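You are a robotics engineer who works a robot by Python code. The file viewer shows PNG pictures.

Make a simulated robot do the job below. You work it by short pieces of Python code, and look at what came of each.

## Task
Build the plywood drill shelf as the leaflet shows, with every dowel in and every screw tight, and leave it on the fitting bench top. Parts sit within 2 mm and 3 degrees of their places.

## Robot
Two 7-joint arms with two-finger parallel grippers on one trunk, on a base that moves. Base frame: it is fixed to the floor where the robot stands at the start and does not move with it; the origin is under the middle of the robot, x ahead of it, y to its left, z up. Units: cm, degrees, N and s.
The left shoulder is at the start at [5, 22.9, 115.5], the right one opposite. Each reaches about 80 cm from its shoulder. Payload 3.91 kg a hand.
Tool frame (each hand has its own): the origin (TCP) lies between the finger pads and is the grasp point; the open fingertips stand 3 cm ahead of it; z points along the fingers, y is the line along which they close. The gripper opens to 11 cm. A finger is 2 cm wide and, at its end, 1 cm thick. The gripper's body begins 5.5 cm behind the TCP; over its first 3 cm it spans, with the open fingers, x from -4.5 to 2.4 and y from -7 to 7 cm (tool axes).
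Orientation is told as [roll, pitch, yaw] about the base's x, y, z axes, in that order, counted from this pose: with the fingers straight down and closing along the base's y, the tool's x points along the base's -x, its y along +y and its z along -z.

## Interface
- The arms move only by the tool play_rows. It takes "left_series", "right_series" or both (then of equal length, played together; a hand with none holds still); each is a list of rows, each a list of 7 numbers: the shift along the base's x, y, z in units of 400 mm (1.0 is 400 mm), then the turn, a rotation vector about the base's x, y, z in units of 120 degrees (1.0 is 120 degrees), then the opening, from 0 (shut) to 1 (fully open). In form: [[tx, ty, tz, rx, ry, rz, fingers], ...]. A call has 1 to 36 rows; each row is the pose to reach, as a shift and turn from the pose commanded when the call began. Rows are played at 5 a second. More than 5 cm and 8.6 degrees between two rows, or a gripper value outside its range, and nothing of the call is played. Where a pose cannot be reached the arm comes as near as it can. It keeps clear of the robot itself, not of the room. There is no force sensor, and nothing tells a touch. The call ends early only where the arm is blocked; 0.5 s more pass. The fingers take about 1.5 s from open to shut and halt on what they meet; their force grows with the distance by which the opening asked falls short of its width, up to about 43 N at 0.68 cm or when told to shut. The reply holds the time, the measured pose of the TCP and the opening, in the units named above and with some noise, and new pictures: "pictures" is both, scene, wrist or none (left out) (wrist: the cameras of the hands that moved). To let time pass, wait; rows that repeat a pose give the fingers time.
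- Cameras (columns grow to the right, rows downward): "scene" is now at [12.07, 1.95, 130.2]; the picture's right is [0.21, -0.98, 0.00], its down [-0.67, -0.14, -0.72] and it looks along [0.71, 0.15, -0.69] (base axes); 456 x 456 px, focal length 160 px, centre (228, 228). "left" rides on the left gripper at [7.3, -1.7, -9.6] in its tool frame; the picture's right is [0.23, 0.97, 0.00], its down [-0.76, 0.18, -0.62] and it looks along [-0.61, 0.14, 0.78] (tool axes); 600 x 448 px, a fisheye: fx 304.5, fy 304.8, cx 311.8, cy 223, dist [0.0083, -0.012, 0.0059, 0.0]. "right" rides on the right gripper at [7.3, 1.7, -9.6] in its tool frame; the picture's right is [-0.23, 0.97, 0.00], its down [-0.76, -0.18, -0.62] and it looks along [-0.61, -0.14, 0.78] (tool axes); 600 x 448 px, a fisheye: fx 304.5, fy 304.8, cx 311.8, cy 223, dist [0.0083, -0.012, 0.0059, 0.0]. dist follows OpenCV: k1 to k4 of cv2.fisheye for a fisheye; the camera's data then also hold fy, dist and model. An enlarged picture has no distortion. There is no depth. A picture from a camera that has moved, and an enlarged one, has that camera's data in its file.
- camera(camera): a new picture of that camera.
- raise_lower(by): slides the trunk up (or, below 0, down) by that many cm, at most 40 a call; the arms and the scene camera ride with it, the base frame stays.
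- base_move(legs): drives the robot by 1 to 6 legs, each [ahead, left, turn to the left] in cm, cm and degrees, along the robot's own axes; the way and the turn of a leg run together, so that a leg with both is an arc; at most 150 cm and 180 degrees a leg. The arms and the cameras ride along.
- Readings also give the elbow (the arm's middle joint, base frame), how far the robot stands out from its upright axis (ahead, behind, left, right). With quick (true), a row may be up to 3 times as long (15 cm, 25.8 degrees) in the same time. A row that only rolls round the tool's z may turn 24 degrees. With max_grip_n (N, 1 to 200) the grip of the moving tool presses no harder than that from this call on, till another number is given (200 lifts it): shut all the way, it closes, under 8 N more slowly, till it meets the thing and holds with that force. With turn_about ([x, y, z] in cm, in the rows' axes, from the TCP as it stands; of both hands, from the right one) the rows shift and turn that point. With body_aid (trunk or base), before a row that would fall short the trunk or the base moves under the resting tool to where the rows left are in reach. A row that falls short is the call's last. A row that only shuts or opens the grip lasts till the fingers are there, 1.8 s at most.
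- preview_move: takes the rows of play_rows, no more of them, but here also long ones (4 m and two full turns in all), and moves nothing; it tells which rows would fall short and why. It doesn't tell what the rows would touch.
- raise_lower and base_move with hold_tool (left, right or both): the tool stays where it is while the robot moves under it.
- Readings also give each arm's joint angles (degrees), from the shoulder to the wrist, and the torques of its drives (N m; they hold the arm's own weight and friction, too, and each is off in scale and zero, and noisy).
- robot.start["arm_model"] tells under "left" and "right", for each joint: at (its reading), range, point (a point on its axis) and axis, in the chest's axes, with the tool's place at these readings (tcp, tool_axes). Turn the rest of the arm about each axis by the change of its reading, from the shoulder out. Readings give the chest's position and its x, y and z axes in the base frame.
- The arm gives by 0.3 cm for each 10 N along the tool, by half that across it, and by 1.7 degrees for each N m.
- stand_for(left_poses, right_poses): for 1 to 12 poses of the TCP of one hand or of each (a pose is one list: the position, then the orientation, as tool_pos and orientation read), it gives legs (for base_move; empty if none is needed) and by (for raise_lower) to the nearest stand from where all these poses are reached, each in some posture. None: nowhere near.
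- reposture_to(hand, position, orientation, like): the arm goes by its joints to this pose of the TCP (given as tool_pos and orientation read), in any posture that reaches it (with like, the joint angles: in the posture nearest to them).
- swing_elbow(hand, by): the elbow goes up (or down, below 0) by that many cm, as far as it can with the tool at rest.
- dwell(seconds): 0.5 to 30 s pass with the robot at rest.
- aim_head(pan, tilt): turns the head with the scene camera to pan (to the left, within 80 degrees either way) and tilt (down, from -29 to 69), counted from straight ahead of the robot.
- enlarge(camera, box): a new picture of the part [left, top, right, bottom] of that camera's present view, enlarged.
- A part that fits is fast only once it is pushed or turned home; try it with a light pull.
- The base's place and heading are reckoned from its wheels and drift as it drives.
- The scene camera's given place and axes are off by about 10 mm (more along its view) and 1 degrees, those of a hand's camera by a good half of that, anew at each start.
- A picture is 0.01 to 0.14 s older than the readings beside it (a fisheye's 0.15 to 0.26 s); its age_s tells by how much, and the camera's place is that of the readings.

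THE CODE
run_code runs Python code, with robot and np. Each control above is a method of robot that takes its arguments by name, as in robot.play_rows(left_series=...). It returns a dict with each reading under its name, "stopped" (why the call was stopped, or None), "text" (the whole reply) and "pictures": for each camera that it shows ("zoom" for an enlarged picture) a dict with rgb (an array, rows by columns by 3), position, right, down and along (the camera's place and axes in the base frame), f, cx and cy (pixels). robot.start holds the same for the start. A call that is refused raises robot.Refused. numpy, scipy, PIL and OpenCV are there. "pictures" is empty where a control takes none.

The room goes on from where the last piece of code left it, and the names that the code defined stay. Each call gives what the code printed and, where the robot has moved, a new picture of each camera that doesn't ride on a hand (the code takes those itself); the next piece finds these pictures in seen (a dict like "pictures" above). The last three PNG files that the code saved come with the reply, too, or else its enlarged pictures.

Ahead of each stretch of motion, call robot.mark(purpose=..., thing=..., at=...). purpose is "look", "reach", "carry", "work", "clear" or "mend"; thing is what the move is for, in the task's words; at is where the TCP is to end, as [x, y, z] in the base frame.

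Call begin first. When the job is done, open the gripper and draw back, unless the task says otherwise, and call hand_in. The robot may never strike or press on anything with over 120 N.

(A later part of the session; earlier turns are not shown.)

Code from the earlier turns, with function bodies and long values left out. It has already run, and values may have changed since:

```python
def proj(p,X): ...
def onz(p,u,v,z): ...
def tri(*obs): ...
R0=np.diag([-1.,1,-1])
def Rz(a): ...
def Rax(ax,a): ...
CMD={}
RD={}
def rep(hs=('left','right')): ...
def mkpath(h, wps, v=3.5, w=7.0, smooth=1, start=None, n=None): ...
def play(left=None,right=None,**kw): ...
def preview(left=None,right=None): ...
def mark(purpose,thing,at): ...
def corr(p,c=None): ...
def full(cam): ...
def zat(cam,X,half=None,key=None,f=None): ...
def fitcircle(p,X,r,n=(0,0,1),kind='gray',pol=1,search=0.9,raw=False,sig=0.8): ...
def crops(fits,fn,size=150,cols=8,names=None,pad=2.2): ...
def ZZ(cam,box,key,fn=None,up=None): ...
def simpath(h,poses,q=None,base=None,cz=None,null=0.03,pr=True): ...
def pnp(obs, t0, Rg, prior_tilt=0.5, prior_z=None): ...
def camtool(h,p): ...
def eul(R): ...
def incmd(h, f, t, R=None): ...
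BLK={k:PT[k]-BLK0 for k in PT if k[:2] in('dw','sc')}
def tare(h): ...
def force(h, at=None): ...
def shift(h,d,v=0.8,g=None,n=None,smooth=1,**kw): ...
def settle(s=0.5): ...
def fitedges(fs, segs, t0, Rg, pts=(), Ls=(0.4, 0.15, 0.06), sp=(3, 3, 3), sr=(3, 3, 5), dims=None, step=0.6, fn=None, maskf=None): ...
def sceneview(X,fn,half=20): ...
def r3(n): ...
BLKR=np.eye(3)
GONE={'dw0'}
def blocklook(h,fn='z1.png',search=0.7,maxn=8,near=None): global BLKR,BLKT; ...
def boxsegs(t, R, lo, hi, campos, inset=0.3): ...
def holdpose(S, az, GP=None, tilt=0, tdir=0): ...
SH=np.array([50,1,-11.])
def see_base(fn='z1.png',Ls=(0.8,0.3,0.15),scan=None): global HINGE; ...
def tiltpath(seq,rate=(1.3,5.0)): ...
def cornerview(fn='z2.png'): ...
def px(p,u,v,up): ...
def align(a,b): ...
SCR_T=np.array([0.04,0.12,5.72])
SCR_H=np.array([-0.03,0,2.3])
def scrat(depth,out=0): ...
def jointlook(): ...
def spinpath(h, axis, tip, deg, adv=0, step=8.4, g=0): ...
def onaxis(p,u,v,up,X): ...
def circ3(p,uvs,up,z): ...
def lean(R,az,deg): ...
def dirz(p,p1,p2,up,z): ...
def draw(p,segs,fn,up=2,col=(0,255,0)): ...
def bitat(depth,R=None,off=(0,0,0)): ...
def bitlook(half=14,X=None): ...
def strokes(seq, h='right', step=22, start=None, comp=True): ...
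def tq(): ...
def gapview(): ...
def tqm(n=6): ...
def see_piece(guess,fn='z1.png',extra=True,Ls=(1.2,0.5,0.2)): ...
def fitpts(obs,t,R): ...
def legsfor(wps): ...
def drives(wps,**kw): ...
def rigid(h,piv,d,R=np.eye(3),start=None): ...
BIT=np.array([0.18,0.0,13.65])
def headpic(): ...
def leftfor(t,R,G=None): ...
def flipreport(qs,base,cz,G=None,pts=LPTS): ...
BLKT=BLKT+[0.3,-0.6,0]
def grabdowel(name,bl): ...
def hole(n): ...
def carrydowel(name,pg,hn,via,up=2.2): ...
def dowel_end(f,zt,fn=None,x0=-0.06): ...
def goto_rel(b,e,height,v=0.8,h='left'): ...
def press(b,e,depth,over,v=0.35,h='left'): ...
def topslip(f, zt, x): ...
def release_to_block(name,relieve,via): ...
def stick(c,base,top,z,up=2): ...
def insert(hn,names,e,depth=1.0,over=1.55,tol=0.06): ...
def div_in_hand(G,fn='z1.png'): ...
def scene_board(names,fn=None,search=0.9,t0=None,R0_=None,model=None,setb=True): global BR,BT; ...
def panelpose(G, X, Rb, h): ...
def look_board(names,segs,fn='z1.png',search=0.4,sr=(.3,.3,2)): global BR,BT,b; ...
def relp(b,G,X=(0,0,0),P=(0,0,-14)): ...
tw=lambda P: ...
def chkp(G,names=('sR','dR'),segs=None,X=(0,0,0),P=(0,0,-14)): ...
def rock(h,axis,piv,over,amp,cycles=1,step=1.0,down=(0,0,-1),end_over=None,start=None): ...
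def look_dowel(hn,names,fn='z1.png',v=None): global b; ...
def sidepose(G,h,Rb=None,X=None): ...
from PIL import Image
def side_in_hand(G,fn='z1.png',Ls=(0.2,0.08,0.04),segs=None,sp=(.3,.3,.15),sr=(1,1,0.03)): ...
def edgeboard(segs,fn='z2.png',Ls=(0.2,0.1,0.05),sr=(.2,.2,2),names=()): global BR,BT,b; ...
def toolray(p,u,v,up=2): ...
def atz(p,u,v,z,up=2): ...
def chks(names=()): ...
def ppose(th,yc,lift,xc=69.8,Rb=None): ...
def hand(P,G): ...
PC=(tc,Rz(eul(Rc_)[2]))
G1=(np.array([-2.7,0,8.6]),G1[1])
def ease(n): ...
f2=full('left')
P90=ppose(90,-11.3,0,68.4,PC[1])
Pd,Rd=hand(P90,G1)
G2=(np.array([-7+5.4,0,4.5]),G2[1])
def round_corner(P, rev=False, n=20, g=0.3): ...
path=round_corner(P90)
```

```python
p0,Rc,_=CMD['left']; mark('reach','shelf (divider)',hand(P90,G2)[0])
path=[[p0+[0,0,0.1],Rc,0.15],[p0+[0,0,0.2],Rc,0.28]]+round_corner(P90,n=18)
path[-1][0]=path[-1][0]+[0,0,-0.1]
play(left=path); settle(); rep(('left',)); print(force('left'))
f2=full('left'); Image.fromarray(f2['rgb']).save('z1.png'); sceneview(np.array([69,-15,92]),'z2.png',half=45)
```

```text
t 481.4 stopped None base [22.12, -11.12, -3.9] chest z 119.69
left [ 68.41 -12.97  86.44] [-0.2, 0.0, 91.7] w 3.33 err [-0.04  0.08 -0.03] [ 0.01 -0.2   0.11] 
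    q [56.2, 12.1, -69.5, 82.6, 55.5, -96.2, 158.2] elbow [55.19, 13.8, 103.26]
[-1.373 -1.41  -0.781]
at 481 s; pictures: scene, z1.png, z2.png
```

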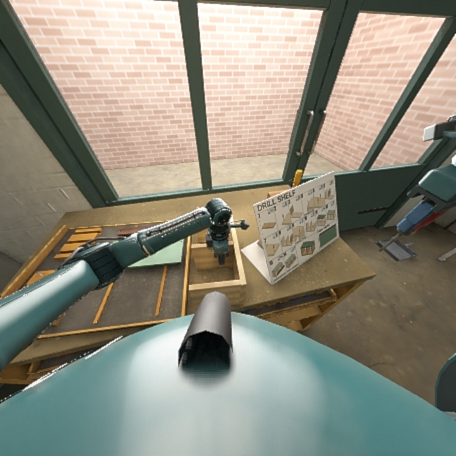

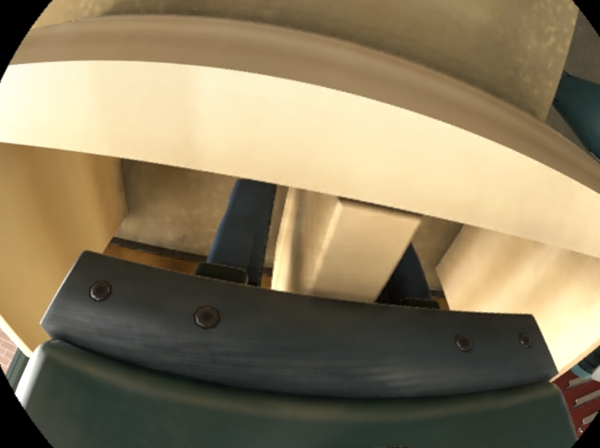

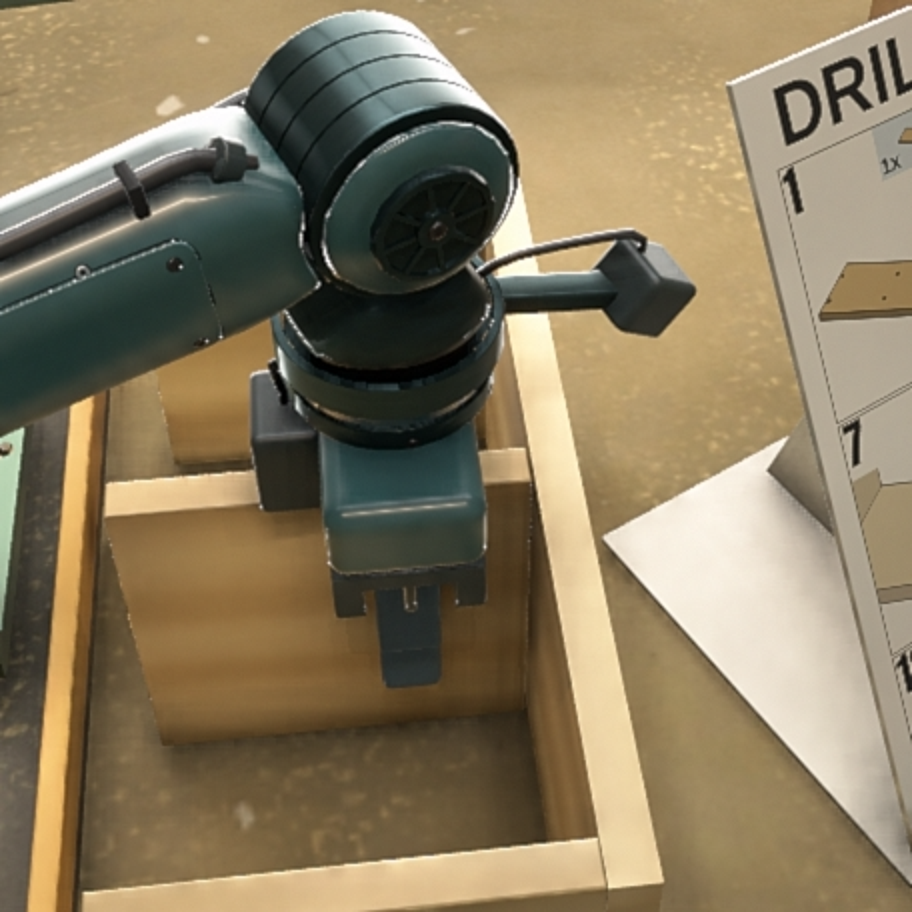

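```python
p0,Rc,_=CMD['left']; P180=ppose(180,-11.2,0,68.4,PC[1]); mark('carry','shelf (turn over)',hand(P180,G2)[0])
play(left=[[p0+[0,0,-0.1],Rc,0.2],[p0+[0,0,-0.2],Rc,0.0]]+[[p0+[0,0,-0.2],Rc,0.0]]*2); print(RD['left_width'],force('left'),RD['left_tool_pos'])
G2=(np.array([-7+5.5,0,4.5]),G2[1])
path=mkpath('left',[list(hand(ppose(90,-11.3,1.3,68.4,PC[1]),G2))+[0]],v=0.7)
path+=[list(hand(ppose(90+90*s,-11.3+0.1*s,1.4-0.7*s,68.4,PC[1]),G2))+[0] for s in ease(20)]
play(left=path); settle(); rep(('left',)); print(force('left'))
f3=full('left'); Image.fromarray(f3['rgb']).save('z1.png'); sceneview(np.array([69,-8,88]),'z2.png',half=60)
```

```text
1.51 [-1.364 -2.285 -4.605] [68.44, -12.97, 86.43]
t 488.0 stopped None base [22.12, -11.12, -3.9] chest z 119.77
left [68.29 -9.54 88.1 ] [-23.6, 89.9, 68.5] w 1.51 err [-0.07  0.16 -0.07] [ 0.09 -0.04  0.51] 
    q [16.9, 19.8, -25.0, 77.3, 116.5, -65.6, 85.3] elbow [39.82, 20.12, 92.37]
[-6.296  1.749 11.615]
at 488 s; pictures: scene, z1.png, z2.png
```

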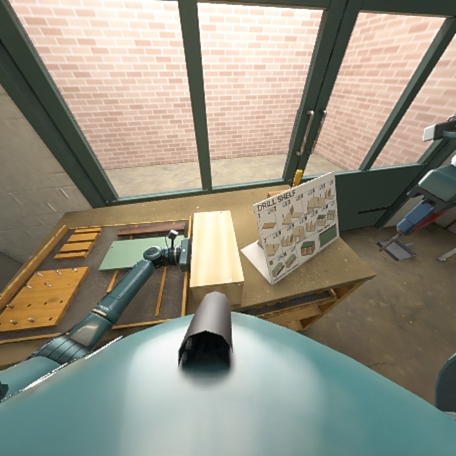

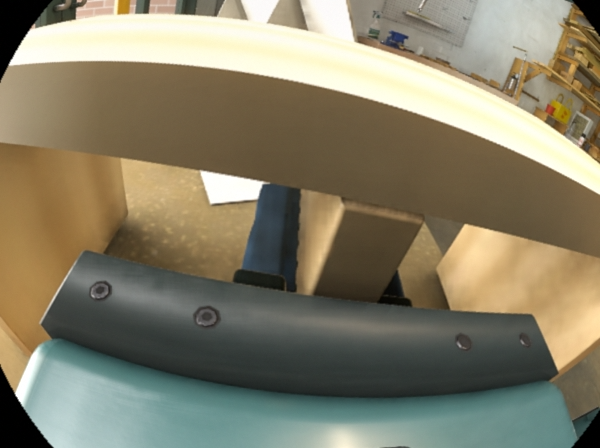

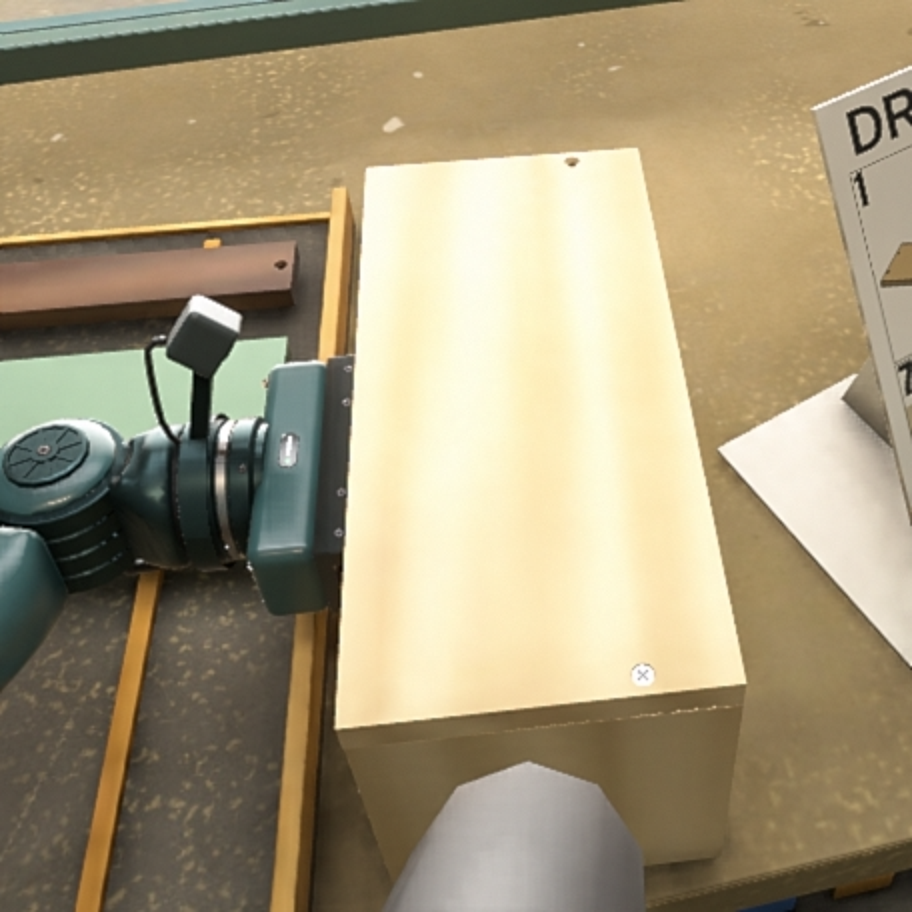

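```python
shift('left',[0,0,-1.2],v=0.35); settle(); rep(('left',)); print(force('left'))
def hingecheck(P,fn='z1.png'):
    f=full('left'); T,Rt=camtool('left',f)
    base={'left':[((-7,-12,0),(-7,12,0)),((-7,-12,-1.5),(-7,12,-1.5)),((-7,0.72,0.3),(-7,0.72,2.5)),((-7,-0.72,0.3),(-7,-0.72,2.5)),((7,13.5,7),(7,13.5,13.5)),((6.5,13.5,14),(2,13.5,14)),((7,-12,-1.5),(7,12,-1.5))]}
    far=[((7,-13.5,7),(7,-13.5,13.5)),((6.5,-13.5,14),(1,-13.5,14)),((-7,-13.5,7),(-7,-13.5,13.5))]
    draw(f,[(P[0]+P[1]@np.array(a,float),P[0]+P[1]@np.array(b_,float)) for a,b_ in base['left']+far],fn); return f
T,Rt=camtool('left',full('left')); Pn=(T-Rt@G2[1].T@G2[0],Rt@G2[1].T); print(Pn[0],Pn[1])
f=hingecheck(Pn)
ZZ('left',[60,130,180,250],'t','z2.png',1); ZZ('left',[400,190,520,310],'t','z3.png',1)
```

```text
t 489.7 stopped None base [22.12, -11.11, -3.9] chest z 119.93
left [68.39 -9.58 87.62] [-155.7, 89.7, -64.2] w 1.51 err [0.03 0.12 0.65] [-0.27 -0.13 -0.09] 
    q [17.5, 19.1, -25.0, 75.2, 116.9, -66.8, 83.9] elbow [39.67, 19.37, 92.13]
[-5.877 -1.639 -5.081]
[ 68.443 -11.215  92.202] [[ 0.026 -1.     0.004]
 [-1.    -0.026 -0.005]
 [ 0.005 -0.004 -1.   ]]
at 490 s; pictures: scene, z1.png, z2.png, z3.png
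```

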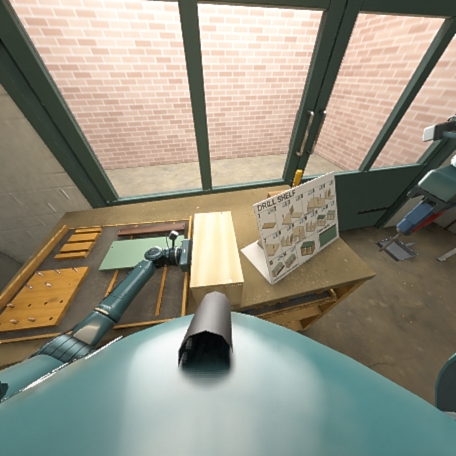

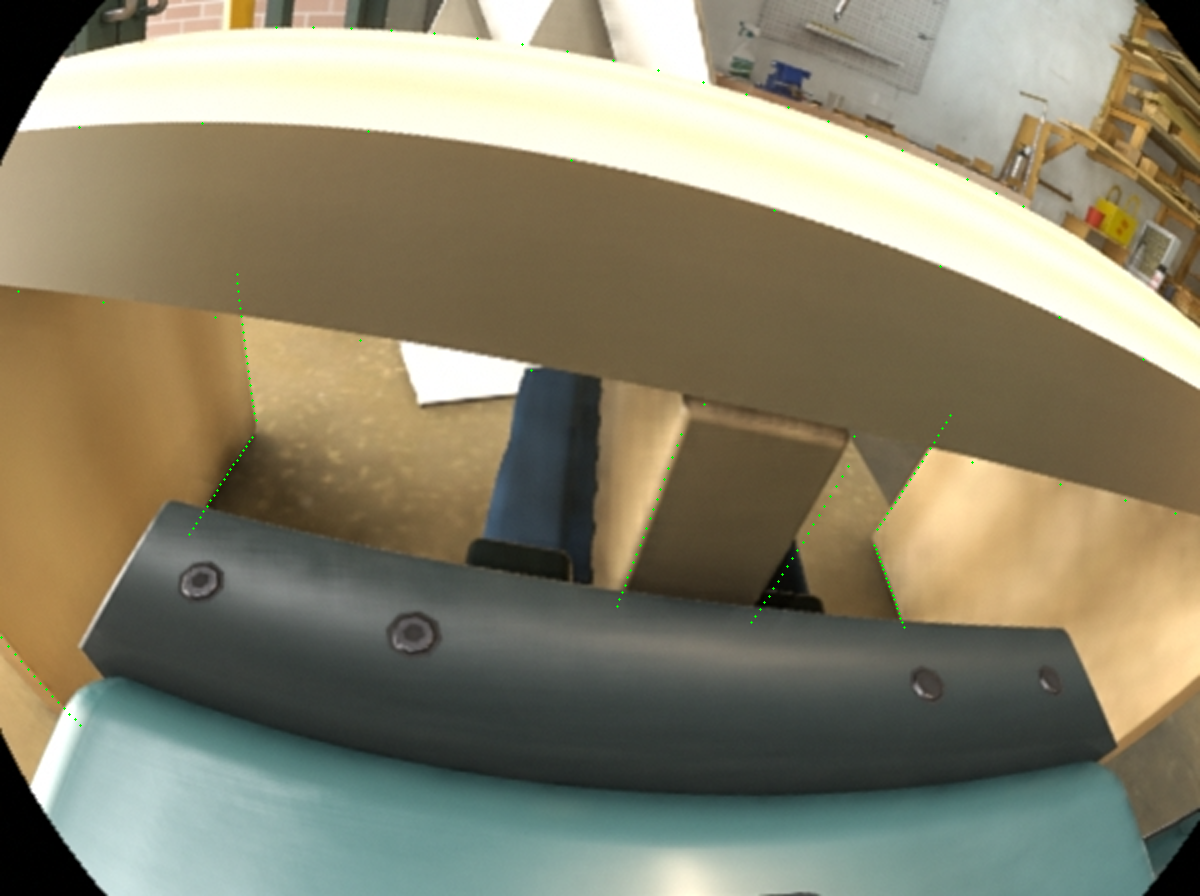

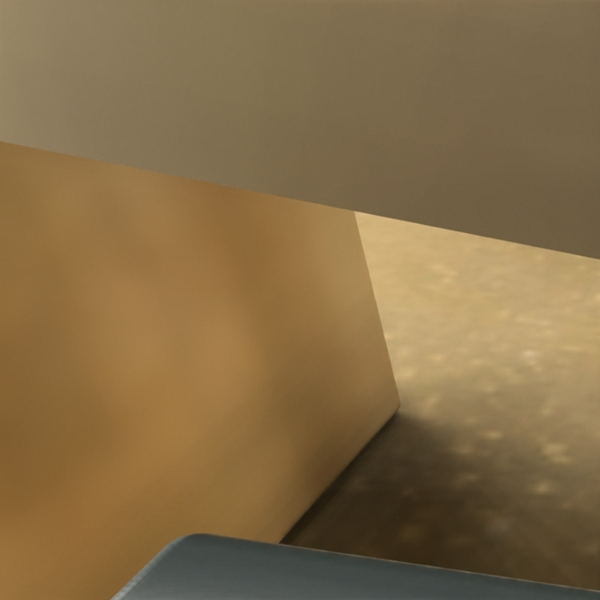

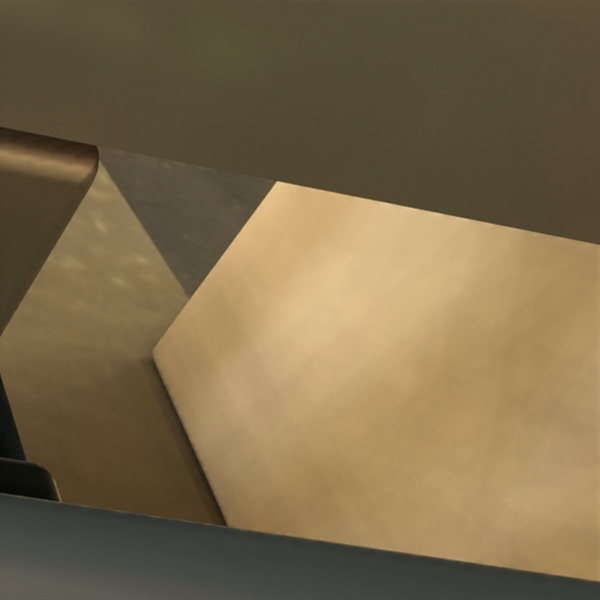

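```python
print({k:np.round(v,2).tolist() for k,v in BLK.items()}); print(BLKT,eul(BLKR),SCR_H,SCR_T,SH,GONE)
f=full('scene'); p=sceneview(BLKT+[0,0,0],'z1.png',half=38)
for n in BLK: print(n,((proj(corr(p),BLKT+BLKR@BLK[n])[0]+.5)*2).round(0))
```

```text
{'sc0': [10.92, 1.43, 0.54], 'sc1': [10.69, 7.4, 0.54], 'sc2': [10.47, 13.38, 0.54], 'sc3': [15.9, 1.6, 0.54], 'sc4': [15.69, 7.59, 0.54], 'sc5': [15.47, 13.58, 0.54], 'dw0': [0.0, 0.0, 0.0], 'dw1': [-0.14, 4.65, -0.0], 'dw4': [5.0, 0.19, -0.0], 'dw5': [4.83, 4.88, -0.0], 'dw6': [4.67, 9.58, -0.0], 'dw2': [-0.32, 9.36, -0.0], 'dw3': [-0.5, 14.09, -0.0], 'dw7': [4.48, 14.28, -0.0]}
[54.114 38.284 82.062] [ 0.     0.    -0.905] [-0.03  0.    2.3 ] [0.04 0.12 5.72] [ 50.   1. -11.] {'dw0', 'dw4', 'dw5', 'dw6', 'sc0'}
sc0 [670.  43.]
sc1 [445.  64.]
sc2 [216.  85.]
sc3 [ 770. -109.]
sc4 [559. -91.]
sc5 [345. -72.]
dw0 [460. 460.]
dw1 [258. 480.]
dw4 [589. 257.]
dw5 [399. 275.]
dw6 [207. 294.]
dw2 [ 48. 503.]
dw3 [-165.  525.]
dw7 [ 11. 314.]
at 490 s; pictures: z1.png
```

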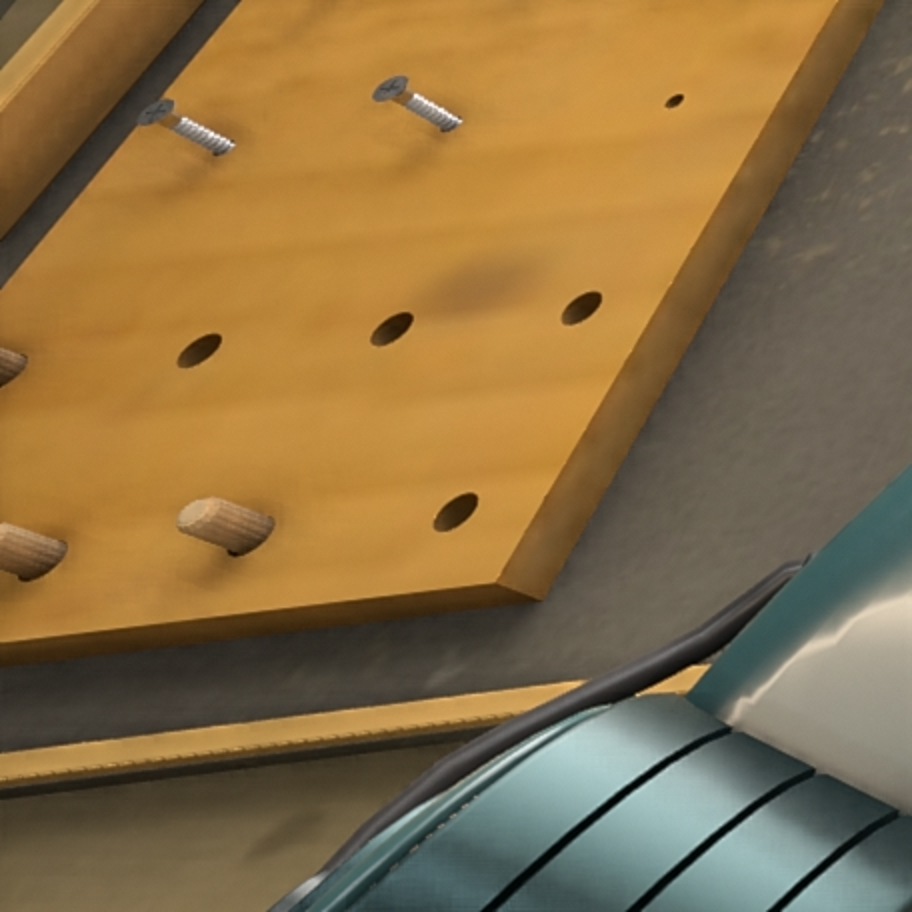

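```python
obs=[(195,515,'dw1'),(391,89,'sc1'),(155,113,'sc2')]
ds=[onz(*px(p,u,v,2),BLKT[2]+BLK[n][2])-(BLKT+BLKR@BLK[n]) for u,v,n in obs]; print(np.round(ds,2))
BLKT=BLKT+np.mean(ds,0)*[1,1,0]; BLKR=Rz(-0.1)
GRIP2=[CMD['left'][0]+[0,0,0.5],CMD['left'][1],0]
PINV=(np.array([68.44,-11.2,92.0]),Rax([1,0,0],180)@Rz(0)); PINV=(PINV[0],ppose(180,0,0,0,Rz(91.5))[1])
RY=Rz(91)@R0
p0,Rc,_=CMD['left']; X=BLKT+BLKR@BLK['sc3']; hv=X+[0,0,7.5]
path=mkpath('left',[(p0+[0,0,0.5],None,0.1),(None,None,0.26),(p0+[0,10,1.8],None,0.26,3.0),(p0+[0,22,5],Rax([1,0,0],35)@Rc,0.22),(hv+[0,-6,2],Rax([1,0,0],-12)@RY,0.2),(hv,RY,0.2,2.5)],v=4.3,w=7.5)
o=simpath('left',path[::3]); print(len(path),preview(left=path))
```

```text
[[-0.71  0.89  0.  ]
 [-0.69  0.96  0.  ]
 [-0.76  1.01  0.  ]]
left [68.4 -9.7 87.3] [ 17.  17. -23.  74. 114. -68.  84.] e 0.00 0.0 elbow [40. 19. 92.]
left [68.4 -5.  88.1] [ 15.  20. -18.  76. 115. -73.  85.] e 0.00 0.0 elbow [39. 21. 92.]
left [68.4  3.1 89.5] [ 14.  31. -14.  81. 115. -78.  90.] e 0.00 0.0 elbow [38. 26. 94.]
left [68.4 10.4 91.5] [ 17.  47. -17.  89. 108. -78. 101.] e 0.00 0.0 elbow [ 38.  33. 100.]
left [68.7 20.5 92. ] [ 25.  61. -24.  87. 102. -83. 102.] e 0.00 0.0 elbow [ 39.  37. 106.]
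left [69.2 31.7 92.1] [ 35.  68. -34.  81.  90. -88.  97.] e 0.00 0.0 elbow [ 39.  39. 111.]
left [69.3 39.7 90.5] [ 40.  70. -41.  74.  78. -86.  93.] e 0.00 0.0 elbow [ 39.  39. 112.]
20 every row is in reach
at 490 s; pictures: scene
```

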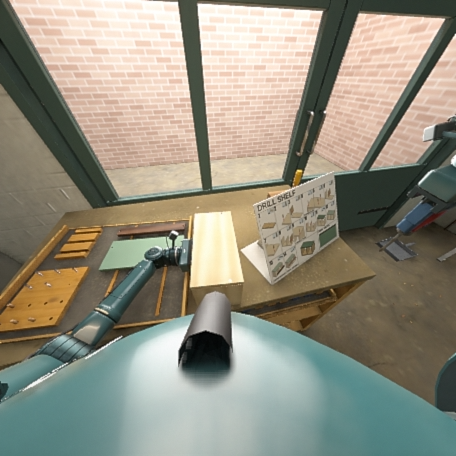

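```python
mark('reach','screw',X+[0,0,2.3]); play(left=path); settle(); rep(('left',))
bl=blocklook('left',search=0.6); Image.fromarray(bl['f']['rgb']).save('z2.png'); print({n:(bl['Rt'].T@(v-bl['T'])).round(2) for n,v in bl['pos'].items()})
```

```text
t 494.6 stopped None base [22.12, -11.12, -3.9] chest z 119.93
left [69.26 40.92 90.13] [-0.2, 0.2, 90.9] w 2.23 err [-0.04  0.11  0.02] [-0.2 -0.2 -0.1] 
    q [34.2, 68.1, -32.2, 73.0, 71.9, -88.3, 90.3] elbow [39.5, 38.77, 110.62]
block [53.384 39.123 82.071] [-0.007  0.054 -0.481] res 0.011 ['sc3', 'sc4', 'dw1']
{'sc3': array([0.34, 0.01, 7.38]), 'sc4': array([-5.64,  0.11,  7.36]), 'dw1': array([-3.1 , 16.  ,  7.84])}
at 495 s; pictures: scene, z1.png, z2.png
```

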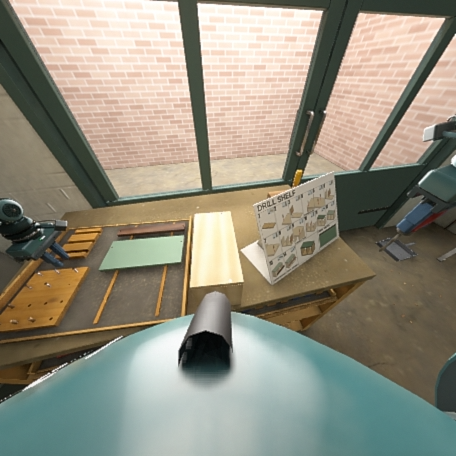

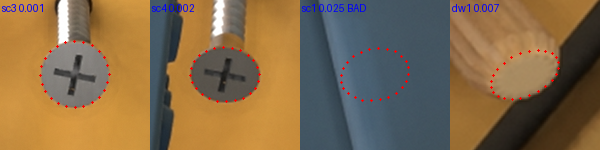

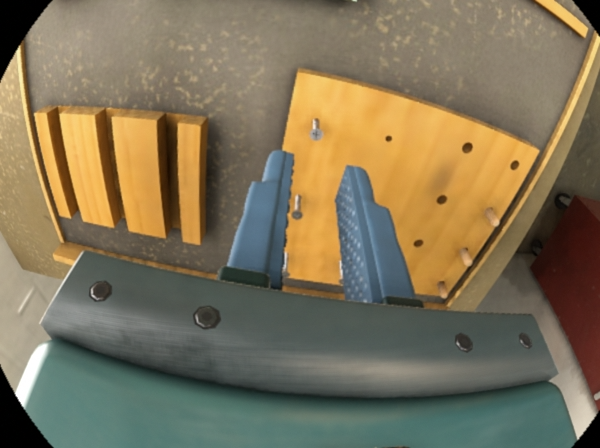

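```python
def reachscrew(name,bl,R=None):
    R=RY if R is None else R
    top=incmd('left',bl['f'],bl['pos'][name]); pg=top+[0,0,2.3]
    play(left=mkpath('left',[(pg+[0,0,1.4],R,0.18,2.0),(pg,R,0.16,0.8)])); settle()
    f=full('left'); T,Rt=camtool('left',f); X=T+Rt@[0,0,2.3]; ft=fitcircle(zat('left',X,f=f),X,0.39,kind='sat',search=0.4)
    print('head before closing',(Rt.T@(ft['X']-T)).round(2),'r %.3f res %.3f'%(ft['r'],ft['res']),'z head %.2f'%((Rt.T@(bl['pos'][name]-T))[2])); crops([ft],'z1.png',names=[name]); return pg
pg=reachscrew('sc3',bl); rep(('left',))
```

```text
head before closing [ 0.03 -0.02  2.3 ] r 0.387 res 0.002 z head 2.40
t 496.5 stopped None base [22.12, -11.12, -3.9] chest z 119.93
left [69.39 40.62 84.99] [-0.2, 0.2, 90.9] w 1.81 err [ 0.1   0.14 -0.04] [-0.2 -0.2 -0.1] 
    q [31.1, 64.5, -33.4, 69.0, 69.8, -82.6, 89.1] elbow [39.92, 37.77, 108.31]
at 496 s; pictures: scene, z1.png
```

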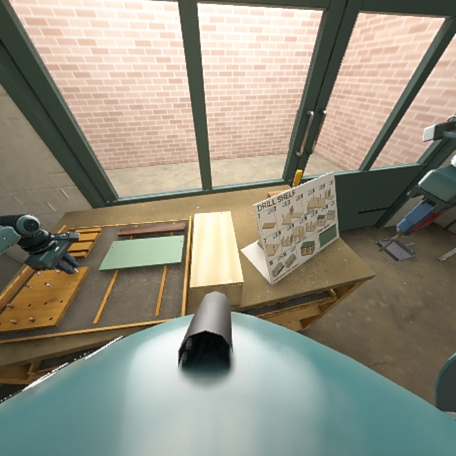

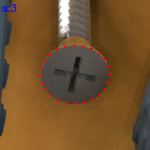

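```python
UND={'sR':(3.5,-14.25,-1.5),'sL':(3.5,14.25,-1.5)}
H=PINV[0]+PINV[1]@UND['sR']; print(H); hv=H+[0,0,5.75+1.5]; GONE.add('sc3')
pl=[[pg,RY,0.0]]*4
pl+=mkpath('left',[(pg+[0,0,1.8],RY,0,1.0),(pg+[0,-1.5,6],RY,0,2.5),(np.array([76,6,101.5]),RY,0),(hv+[-1,3,0.8],RY,0),(hv,RY,0,2.0)],v=4.5,start=pl[-1],smooth=2)
tx=preview(left=pl); print(len(pl),tx)
if 'every row' in tx:
    mark('carry','screw',hv-[0,0,3.4]); play(left=pl); settle(); rep(('left',))
    f=full('left'); Image.fromarray(f['rgb']).save('z1.png'); T,Rt=camtool('left',f); p=zat('left',T+Rt@[0,0,5],f=f,half=50); Image.fromarray(p['rgb']).resize((1200,1200),Image.BICUBIC).save('z2.png'); ps=sceneview(H+[0,0,2],'z3.png',half=12)
```

```text
[ 82.777 -14.326  93.5  ]
24 every row is in reach
t 502.3 stopped None base [22.12, -11.12, -3.9] chest z 119.98
left [ 82.88 -14.34 100.67] [-0.1, 0.0, 90.9] w 0.65 err [ 0.1  -0.01 -0.08] [ 0.  -0.1 -0.1] 
    q [82.8, -6.1, -66.5, 33.2, 65.6, -96.8, 131.4] elbow [58.79, 3.76, 116.97]
at 502 s; pictures: scene, z1.png, z2.png, z3.png
```

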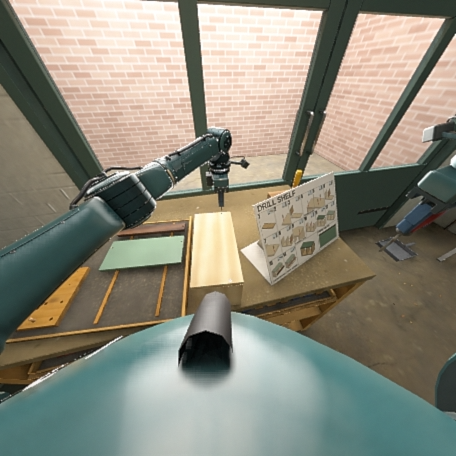

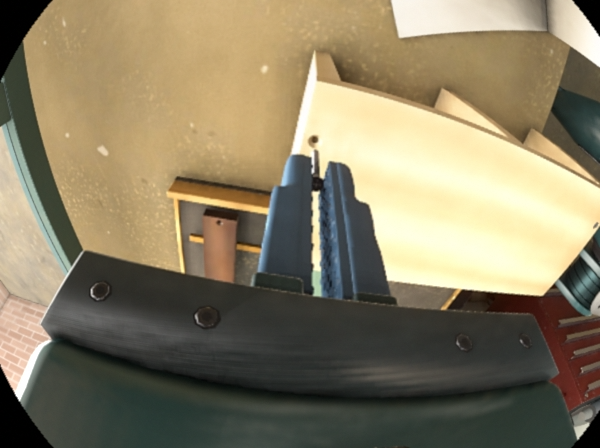

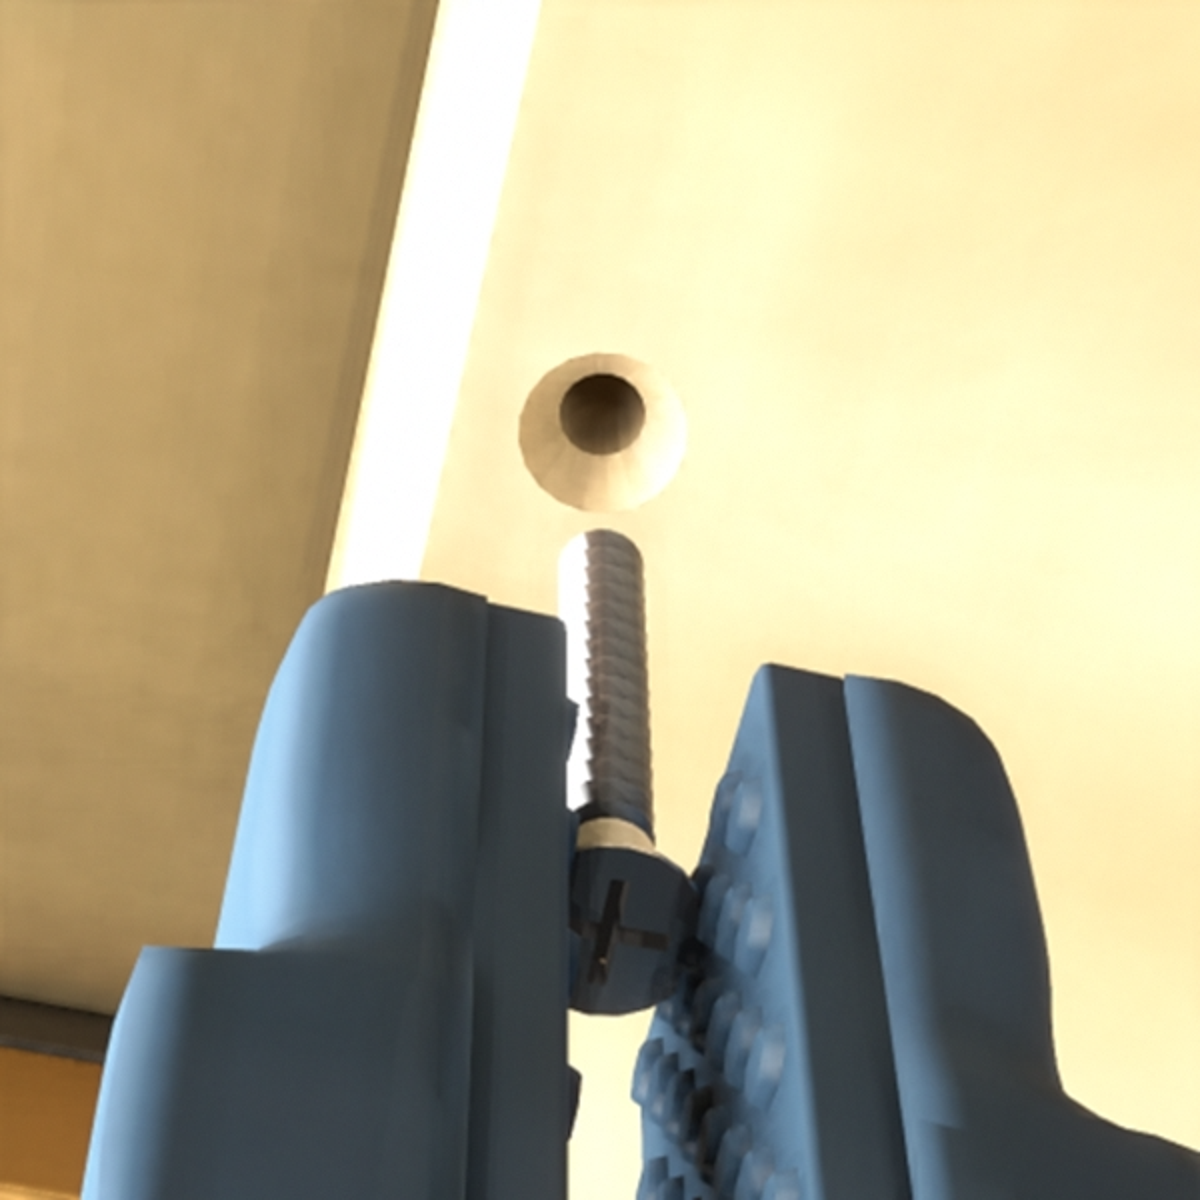

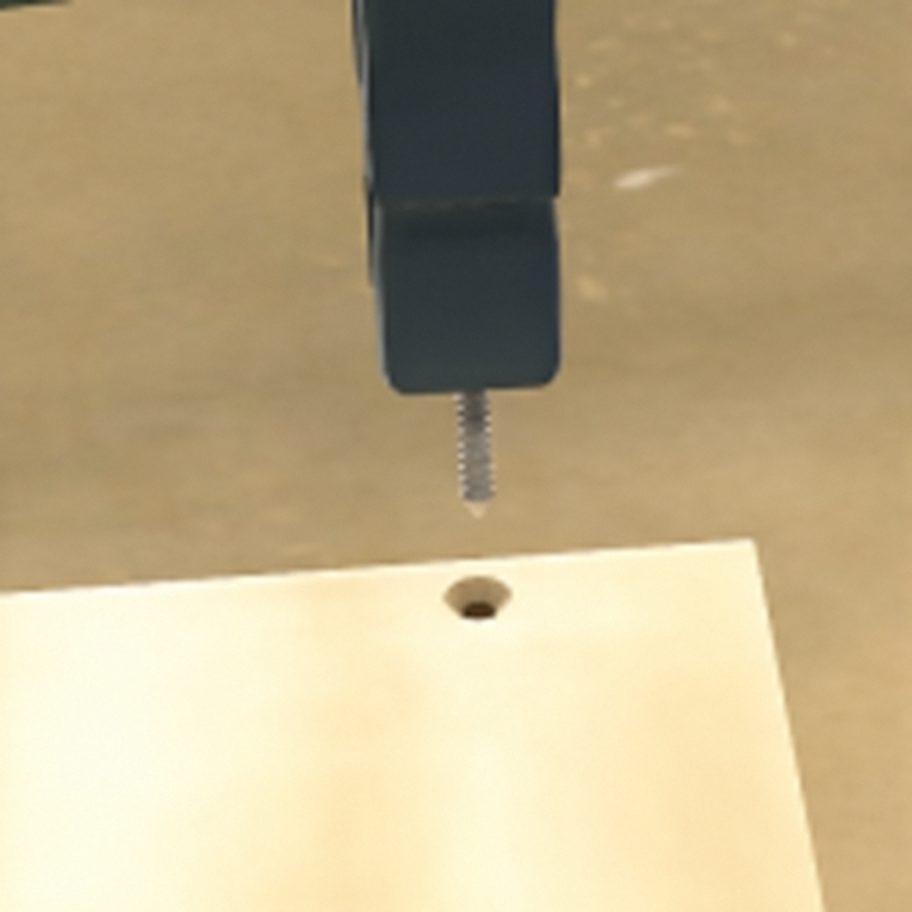

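```python
Hh=tri(px(p,604,433,2),px(ps,478,598,2)); Se=tri(px(p,601,568,2),px(ps,477,496,2)); print(Hh,Se)
Hh=Hh[0] if isinstance(Hh,tuple) else Hh; Se=Se[0] if isinstance(Se,tuple) else Se
print(Hh-Se, Rt.T@(Se-T), Rt.T@(Hh-T))
```

```text
(array([ 82.912, -14.271,  93.516]), [0.069, 0.069]) (array([ 82.937, -14.297,  95.082]), [0.056, 0.056])
[-0.025  0.027 -1.566] [-0.016 -0.026  5.508] [-0.044  0.004  7.074]
at 502 s; pictures: none, as the robot has not moved
```

```python
tare('left'); p0=CMD['left'][0]; mark('carry','screw',p0+[0,0,-3.1])
play(left=mkpath('left',[(p0+[-0.03,0.03,-1.2],None,None,0.6),(p0+[-0.03,0.03,-3.1],None,None,0.4)])); settle(); rep(('left',)); print(force('left'))
f=full('left'); T,Rt=camtool('left',f); p=zat('left',T+Rt@[0,0,4],f=f,half=50); Image.fromarray(p['rgb']).resize((1200,1200),Image.BICUBIC).save('z2.png'); ps=sceneview(H+[0,0,1],'z3.png',half=12)
```

```text
t 504.9 stopped None base [22.12, -11.12, -3.9] chest z 119.98
left [ 82.91 -14.31  97.61] [-0.1, 0.0, 91.0] w 0.65 err [ 0.16 -0.01 -0.04] [ 0.  -0.1  0. ] 
    q [79.9, -6.3, -66.9, 32.6, 64.2, -94.0, 131.0] elbow [58.92, 3.73, 115.45]
[-0.341 -0.901 -0.351]
at 505 s; pictures: scene, z2.png, z3.png
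```

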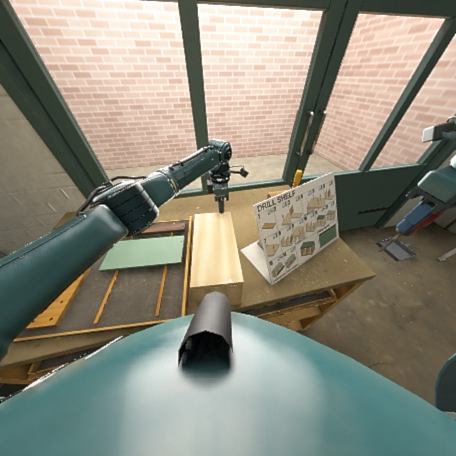

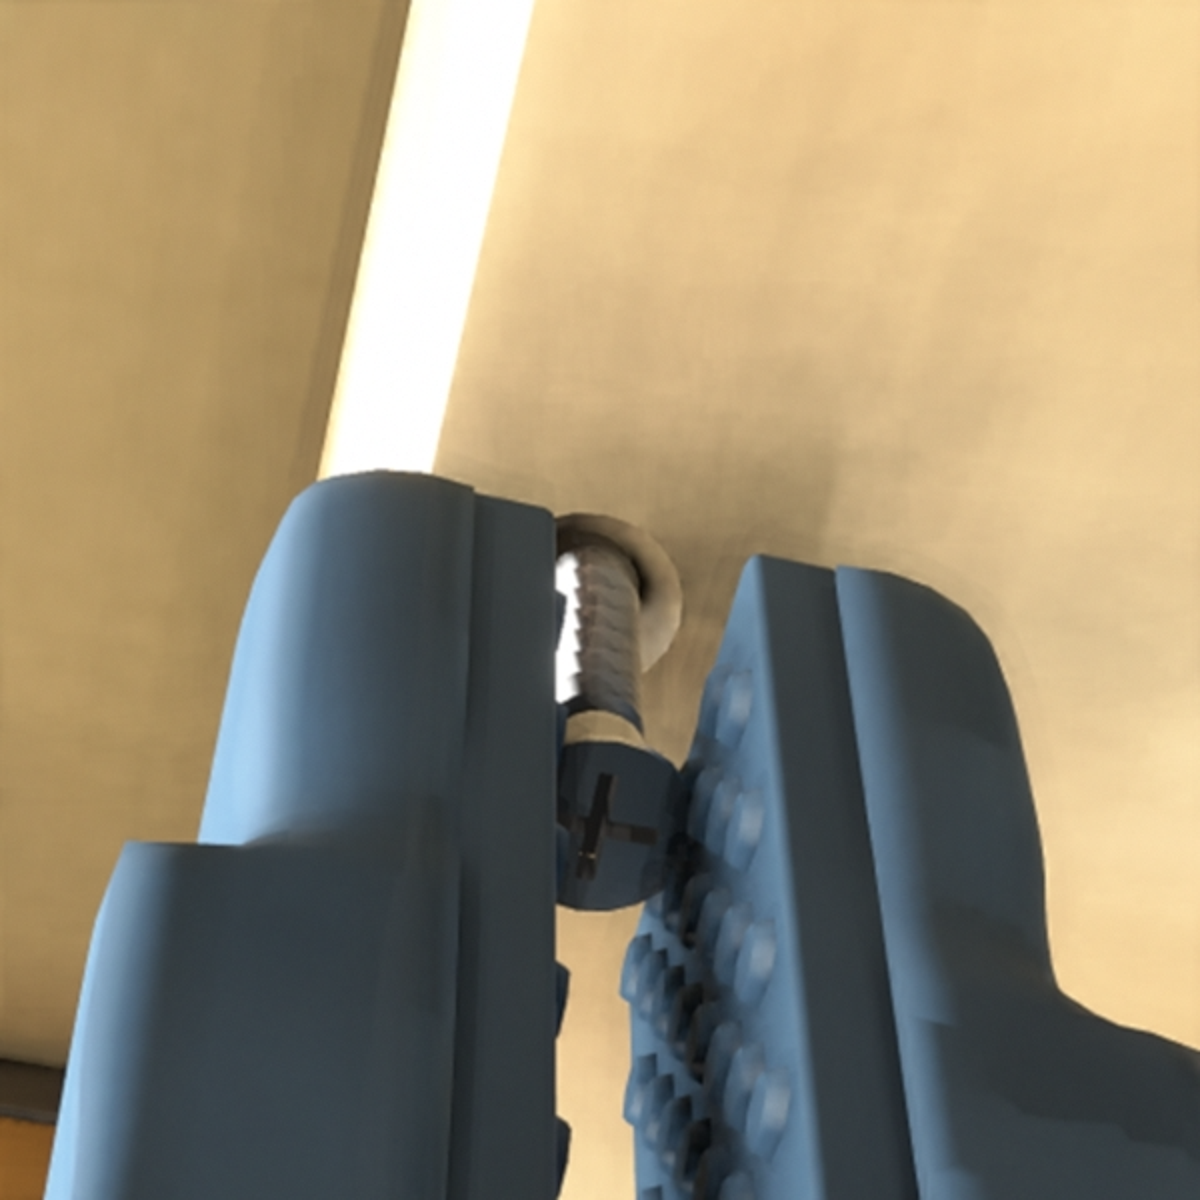

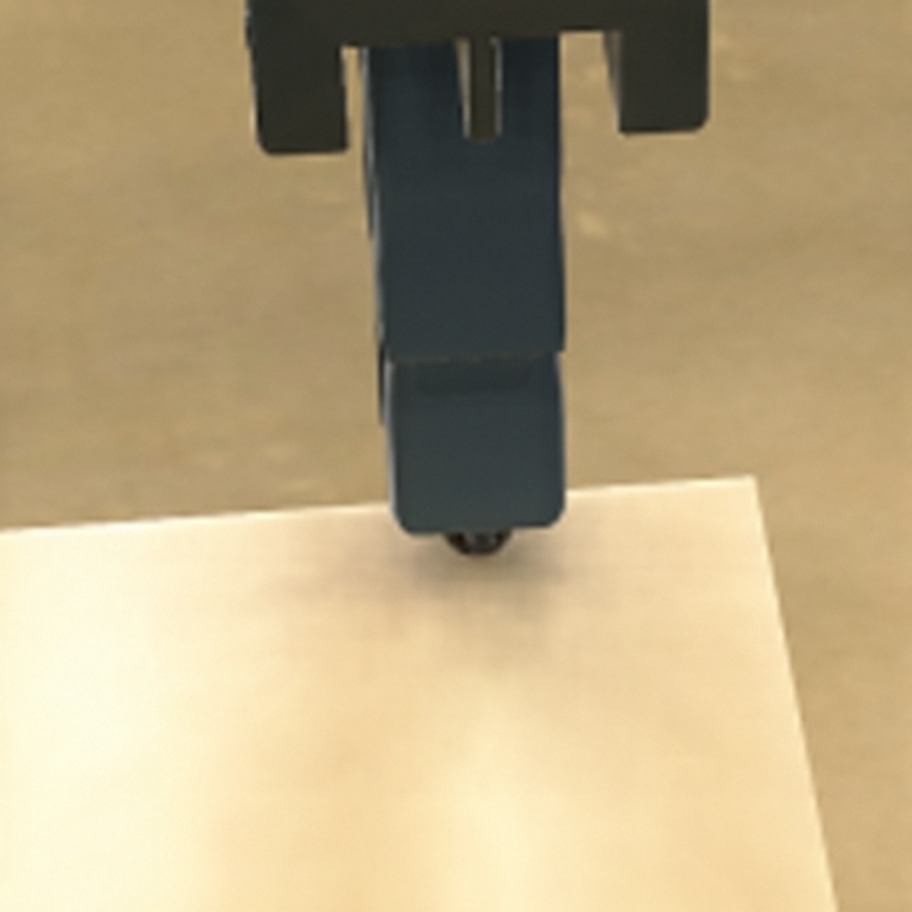

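```python
p0=CMD['left'][0]; mark('clear','screw',p0+[-3,6,4])
play(left=mkpath('left',[(p0+[0,0,-0.12],None,0,0.3),(None,None,0.17),(None,None,0.19),(p0+[0,0,2.5],None,0.22,1.5),(p0+[-3,6,4],None,0.3)],v=3.5))
mark('reach','shelf (hold it for the screw)',GRIP2[0])
r=drives([(22.0,-11.15,4.0)]); print(r['stopped']); rep()
ps=sceneview(H+[0,0,1],'z3.png',half=10); sceneview(np.array([69,-11,90]),'z2.png',half=55)
```

```text
None
t 508.7 stopped None base [22.17, -11.36, 3.9] chest z 119.66
left [ 78.82  -0.25 101.66] [0.1, -0.2, 98.9] w 3.29 err [0. 0. 0.] [0. 0. 0.] 
    q [78.6, 10.7, -65.7, 60.9, 69.0, -103.3, 140.3] elbow [55.66, 17.85, 114.44]
right [ 58.49 -45.96 113.93] [10.4, 5.6, -160.3] w 2.67 err [0. 0. 0.] [0. 0. 0.] 
    q [135.2, 82.0, -110.5, 125.9, -82.8, 105.9, 26.9] elbow [35.46, -63.84, 123.69]
at 509 s; pictures: scene, z3.png, z2.png
```

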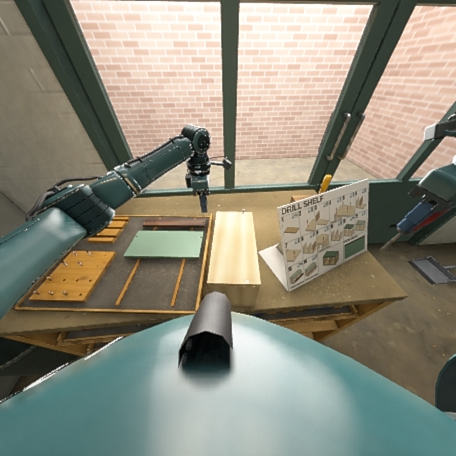

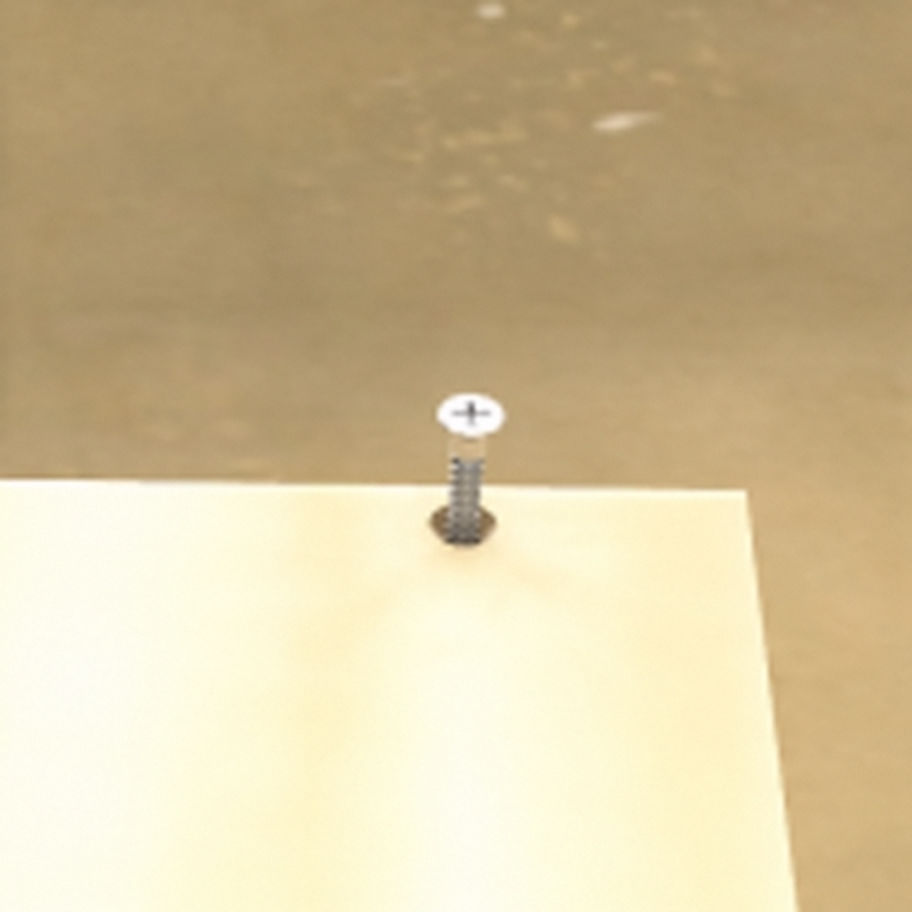

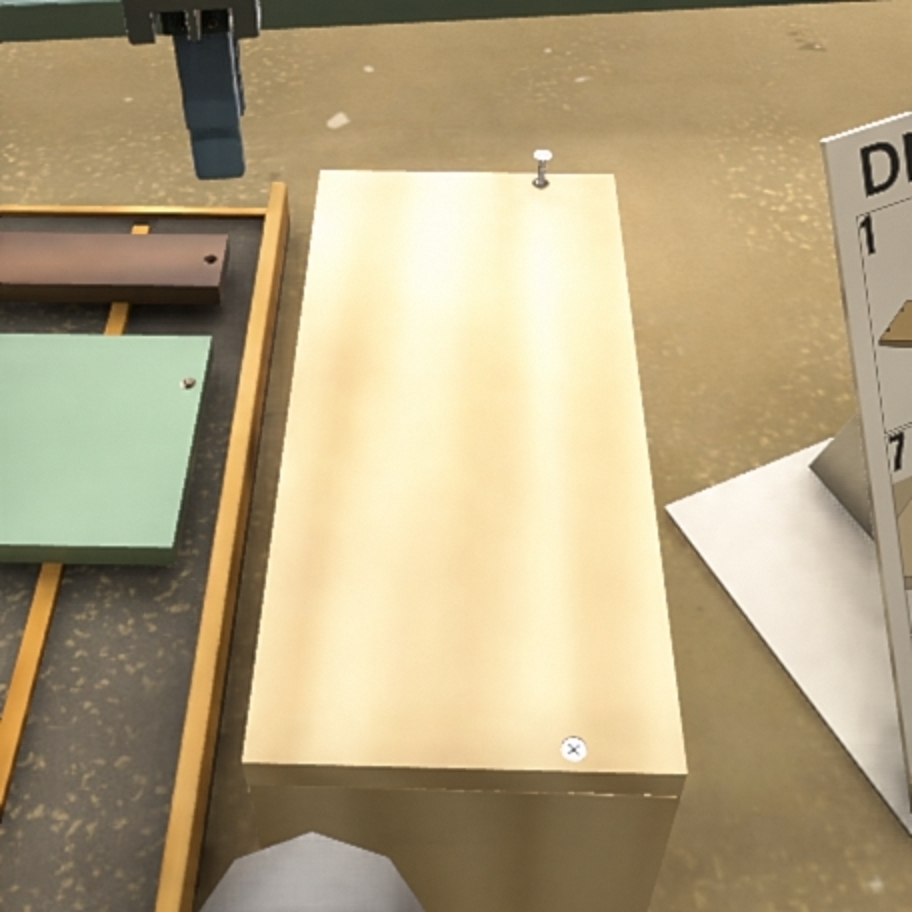

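```python
def scene_box(P,lo,hi,fn=None,Ls=(0.8,0.3,0.15)):
    fs=full('scene'); t,R,i=fitedges([fs],{'scene':boxsegs(P[0],P[1],lo,hi,corr(fs)['position'])},P[0],P[1],Ls=Ls,sp=(3,3,0.1),sr=(.1,.1,3),step=0.8,fn=fn); print('scene box',t.round(2),eul(R@P[1].T),'inl %.2f'%i['inl'],list(i['per'].values())); return t,R
pz=sceneview(np.array([69,-11,90]),'z2.png',half=55)
cs=[(244,762,(-7,15,-1.5)),(686,773,(7,15,-1.5)),(613,174,(7,-15,-1.5)),(320,170,(-7,-15,-1.5)),(573,748,UND['sL']),(540,183,UND['sR'])]
t,R,e=pnp([(pz,((u+.5)/2-.5,(v+.5)/2-.5),X,0.05) for u,v,X in cs],*PINV,prior_tilt=0.1,prior_z=0.05); print(t,eul(R@PINV[1].T),e)
PINV=(t,Rz(eul(R@PINV[1].T)[2])@PINV[1]); H=PINV[0]+PINV[1]@UND['sR']; print(H)
print('head',stick(ps,(463,522),(471,414),93.5))
a=ZZ('right',[286,95,346,155],'r1','z1.png',2); Tr,Rr=camtool('right',full('right')); print(((proj(corr(a),Tr+Rr@BIT)[0]+.5)*2).round(0), [((proj(corr(a),Tr+Rr@(BIT+np.array(d)))[0]+.5)*2).round(0) for d in [(0.3,0,-0.5),(0,0.3,-0.5),(-0.3,0,-0.5),(0,-0.3,-0.5)]])
```

```text
[ 68.691 -10.977  91.992] [-0.014 -0.022  0.12 ] 0.021086654735773824
[ 83.034 -14.073  93.492]
head [0.   0.01 1.66]
[605. 379.] [array([593., 350.]), array([665., 398.]), array([618., 471.]), array([546., 425.])]
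at 509 s; pictures: z2.png, z1.png
```

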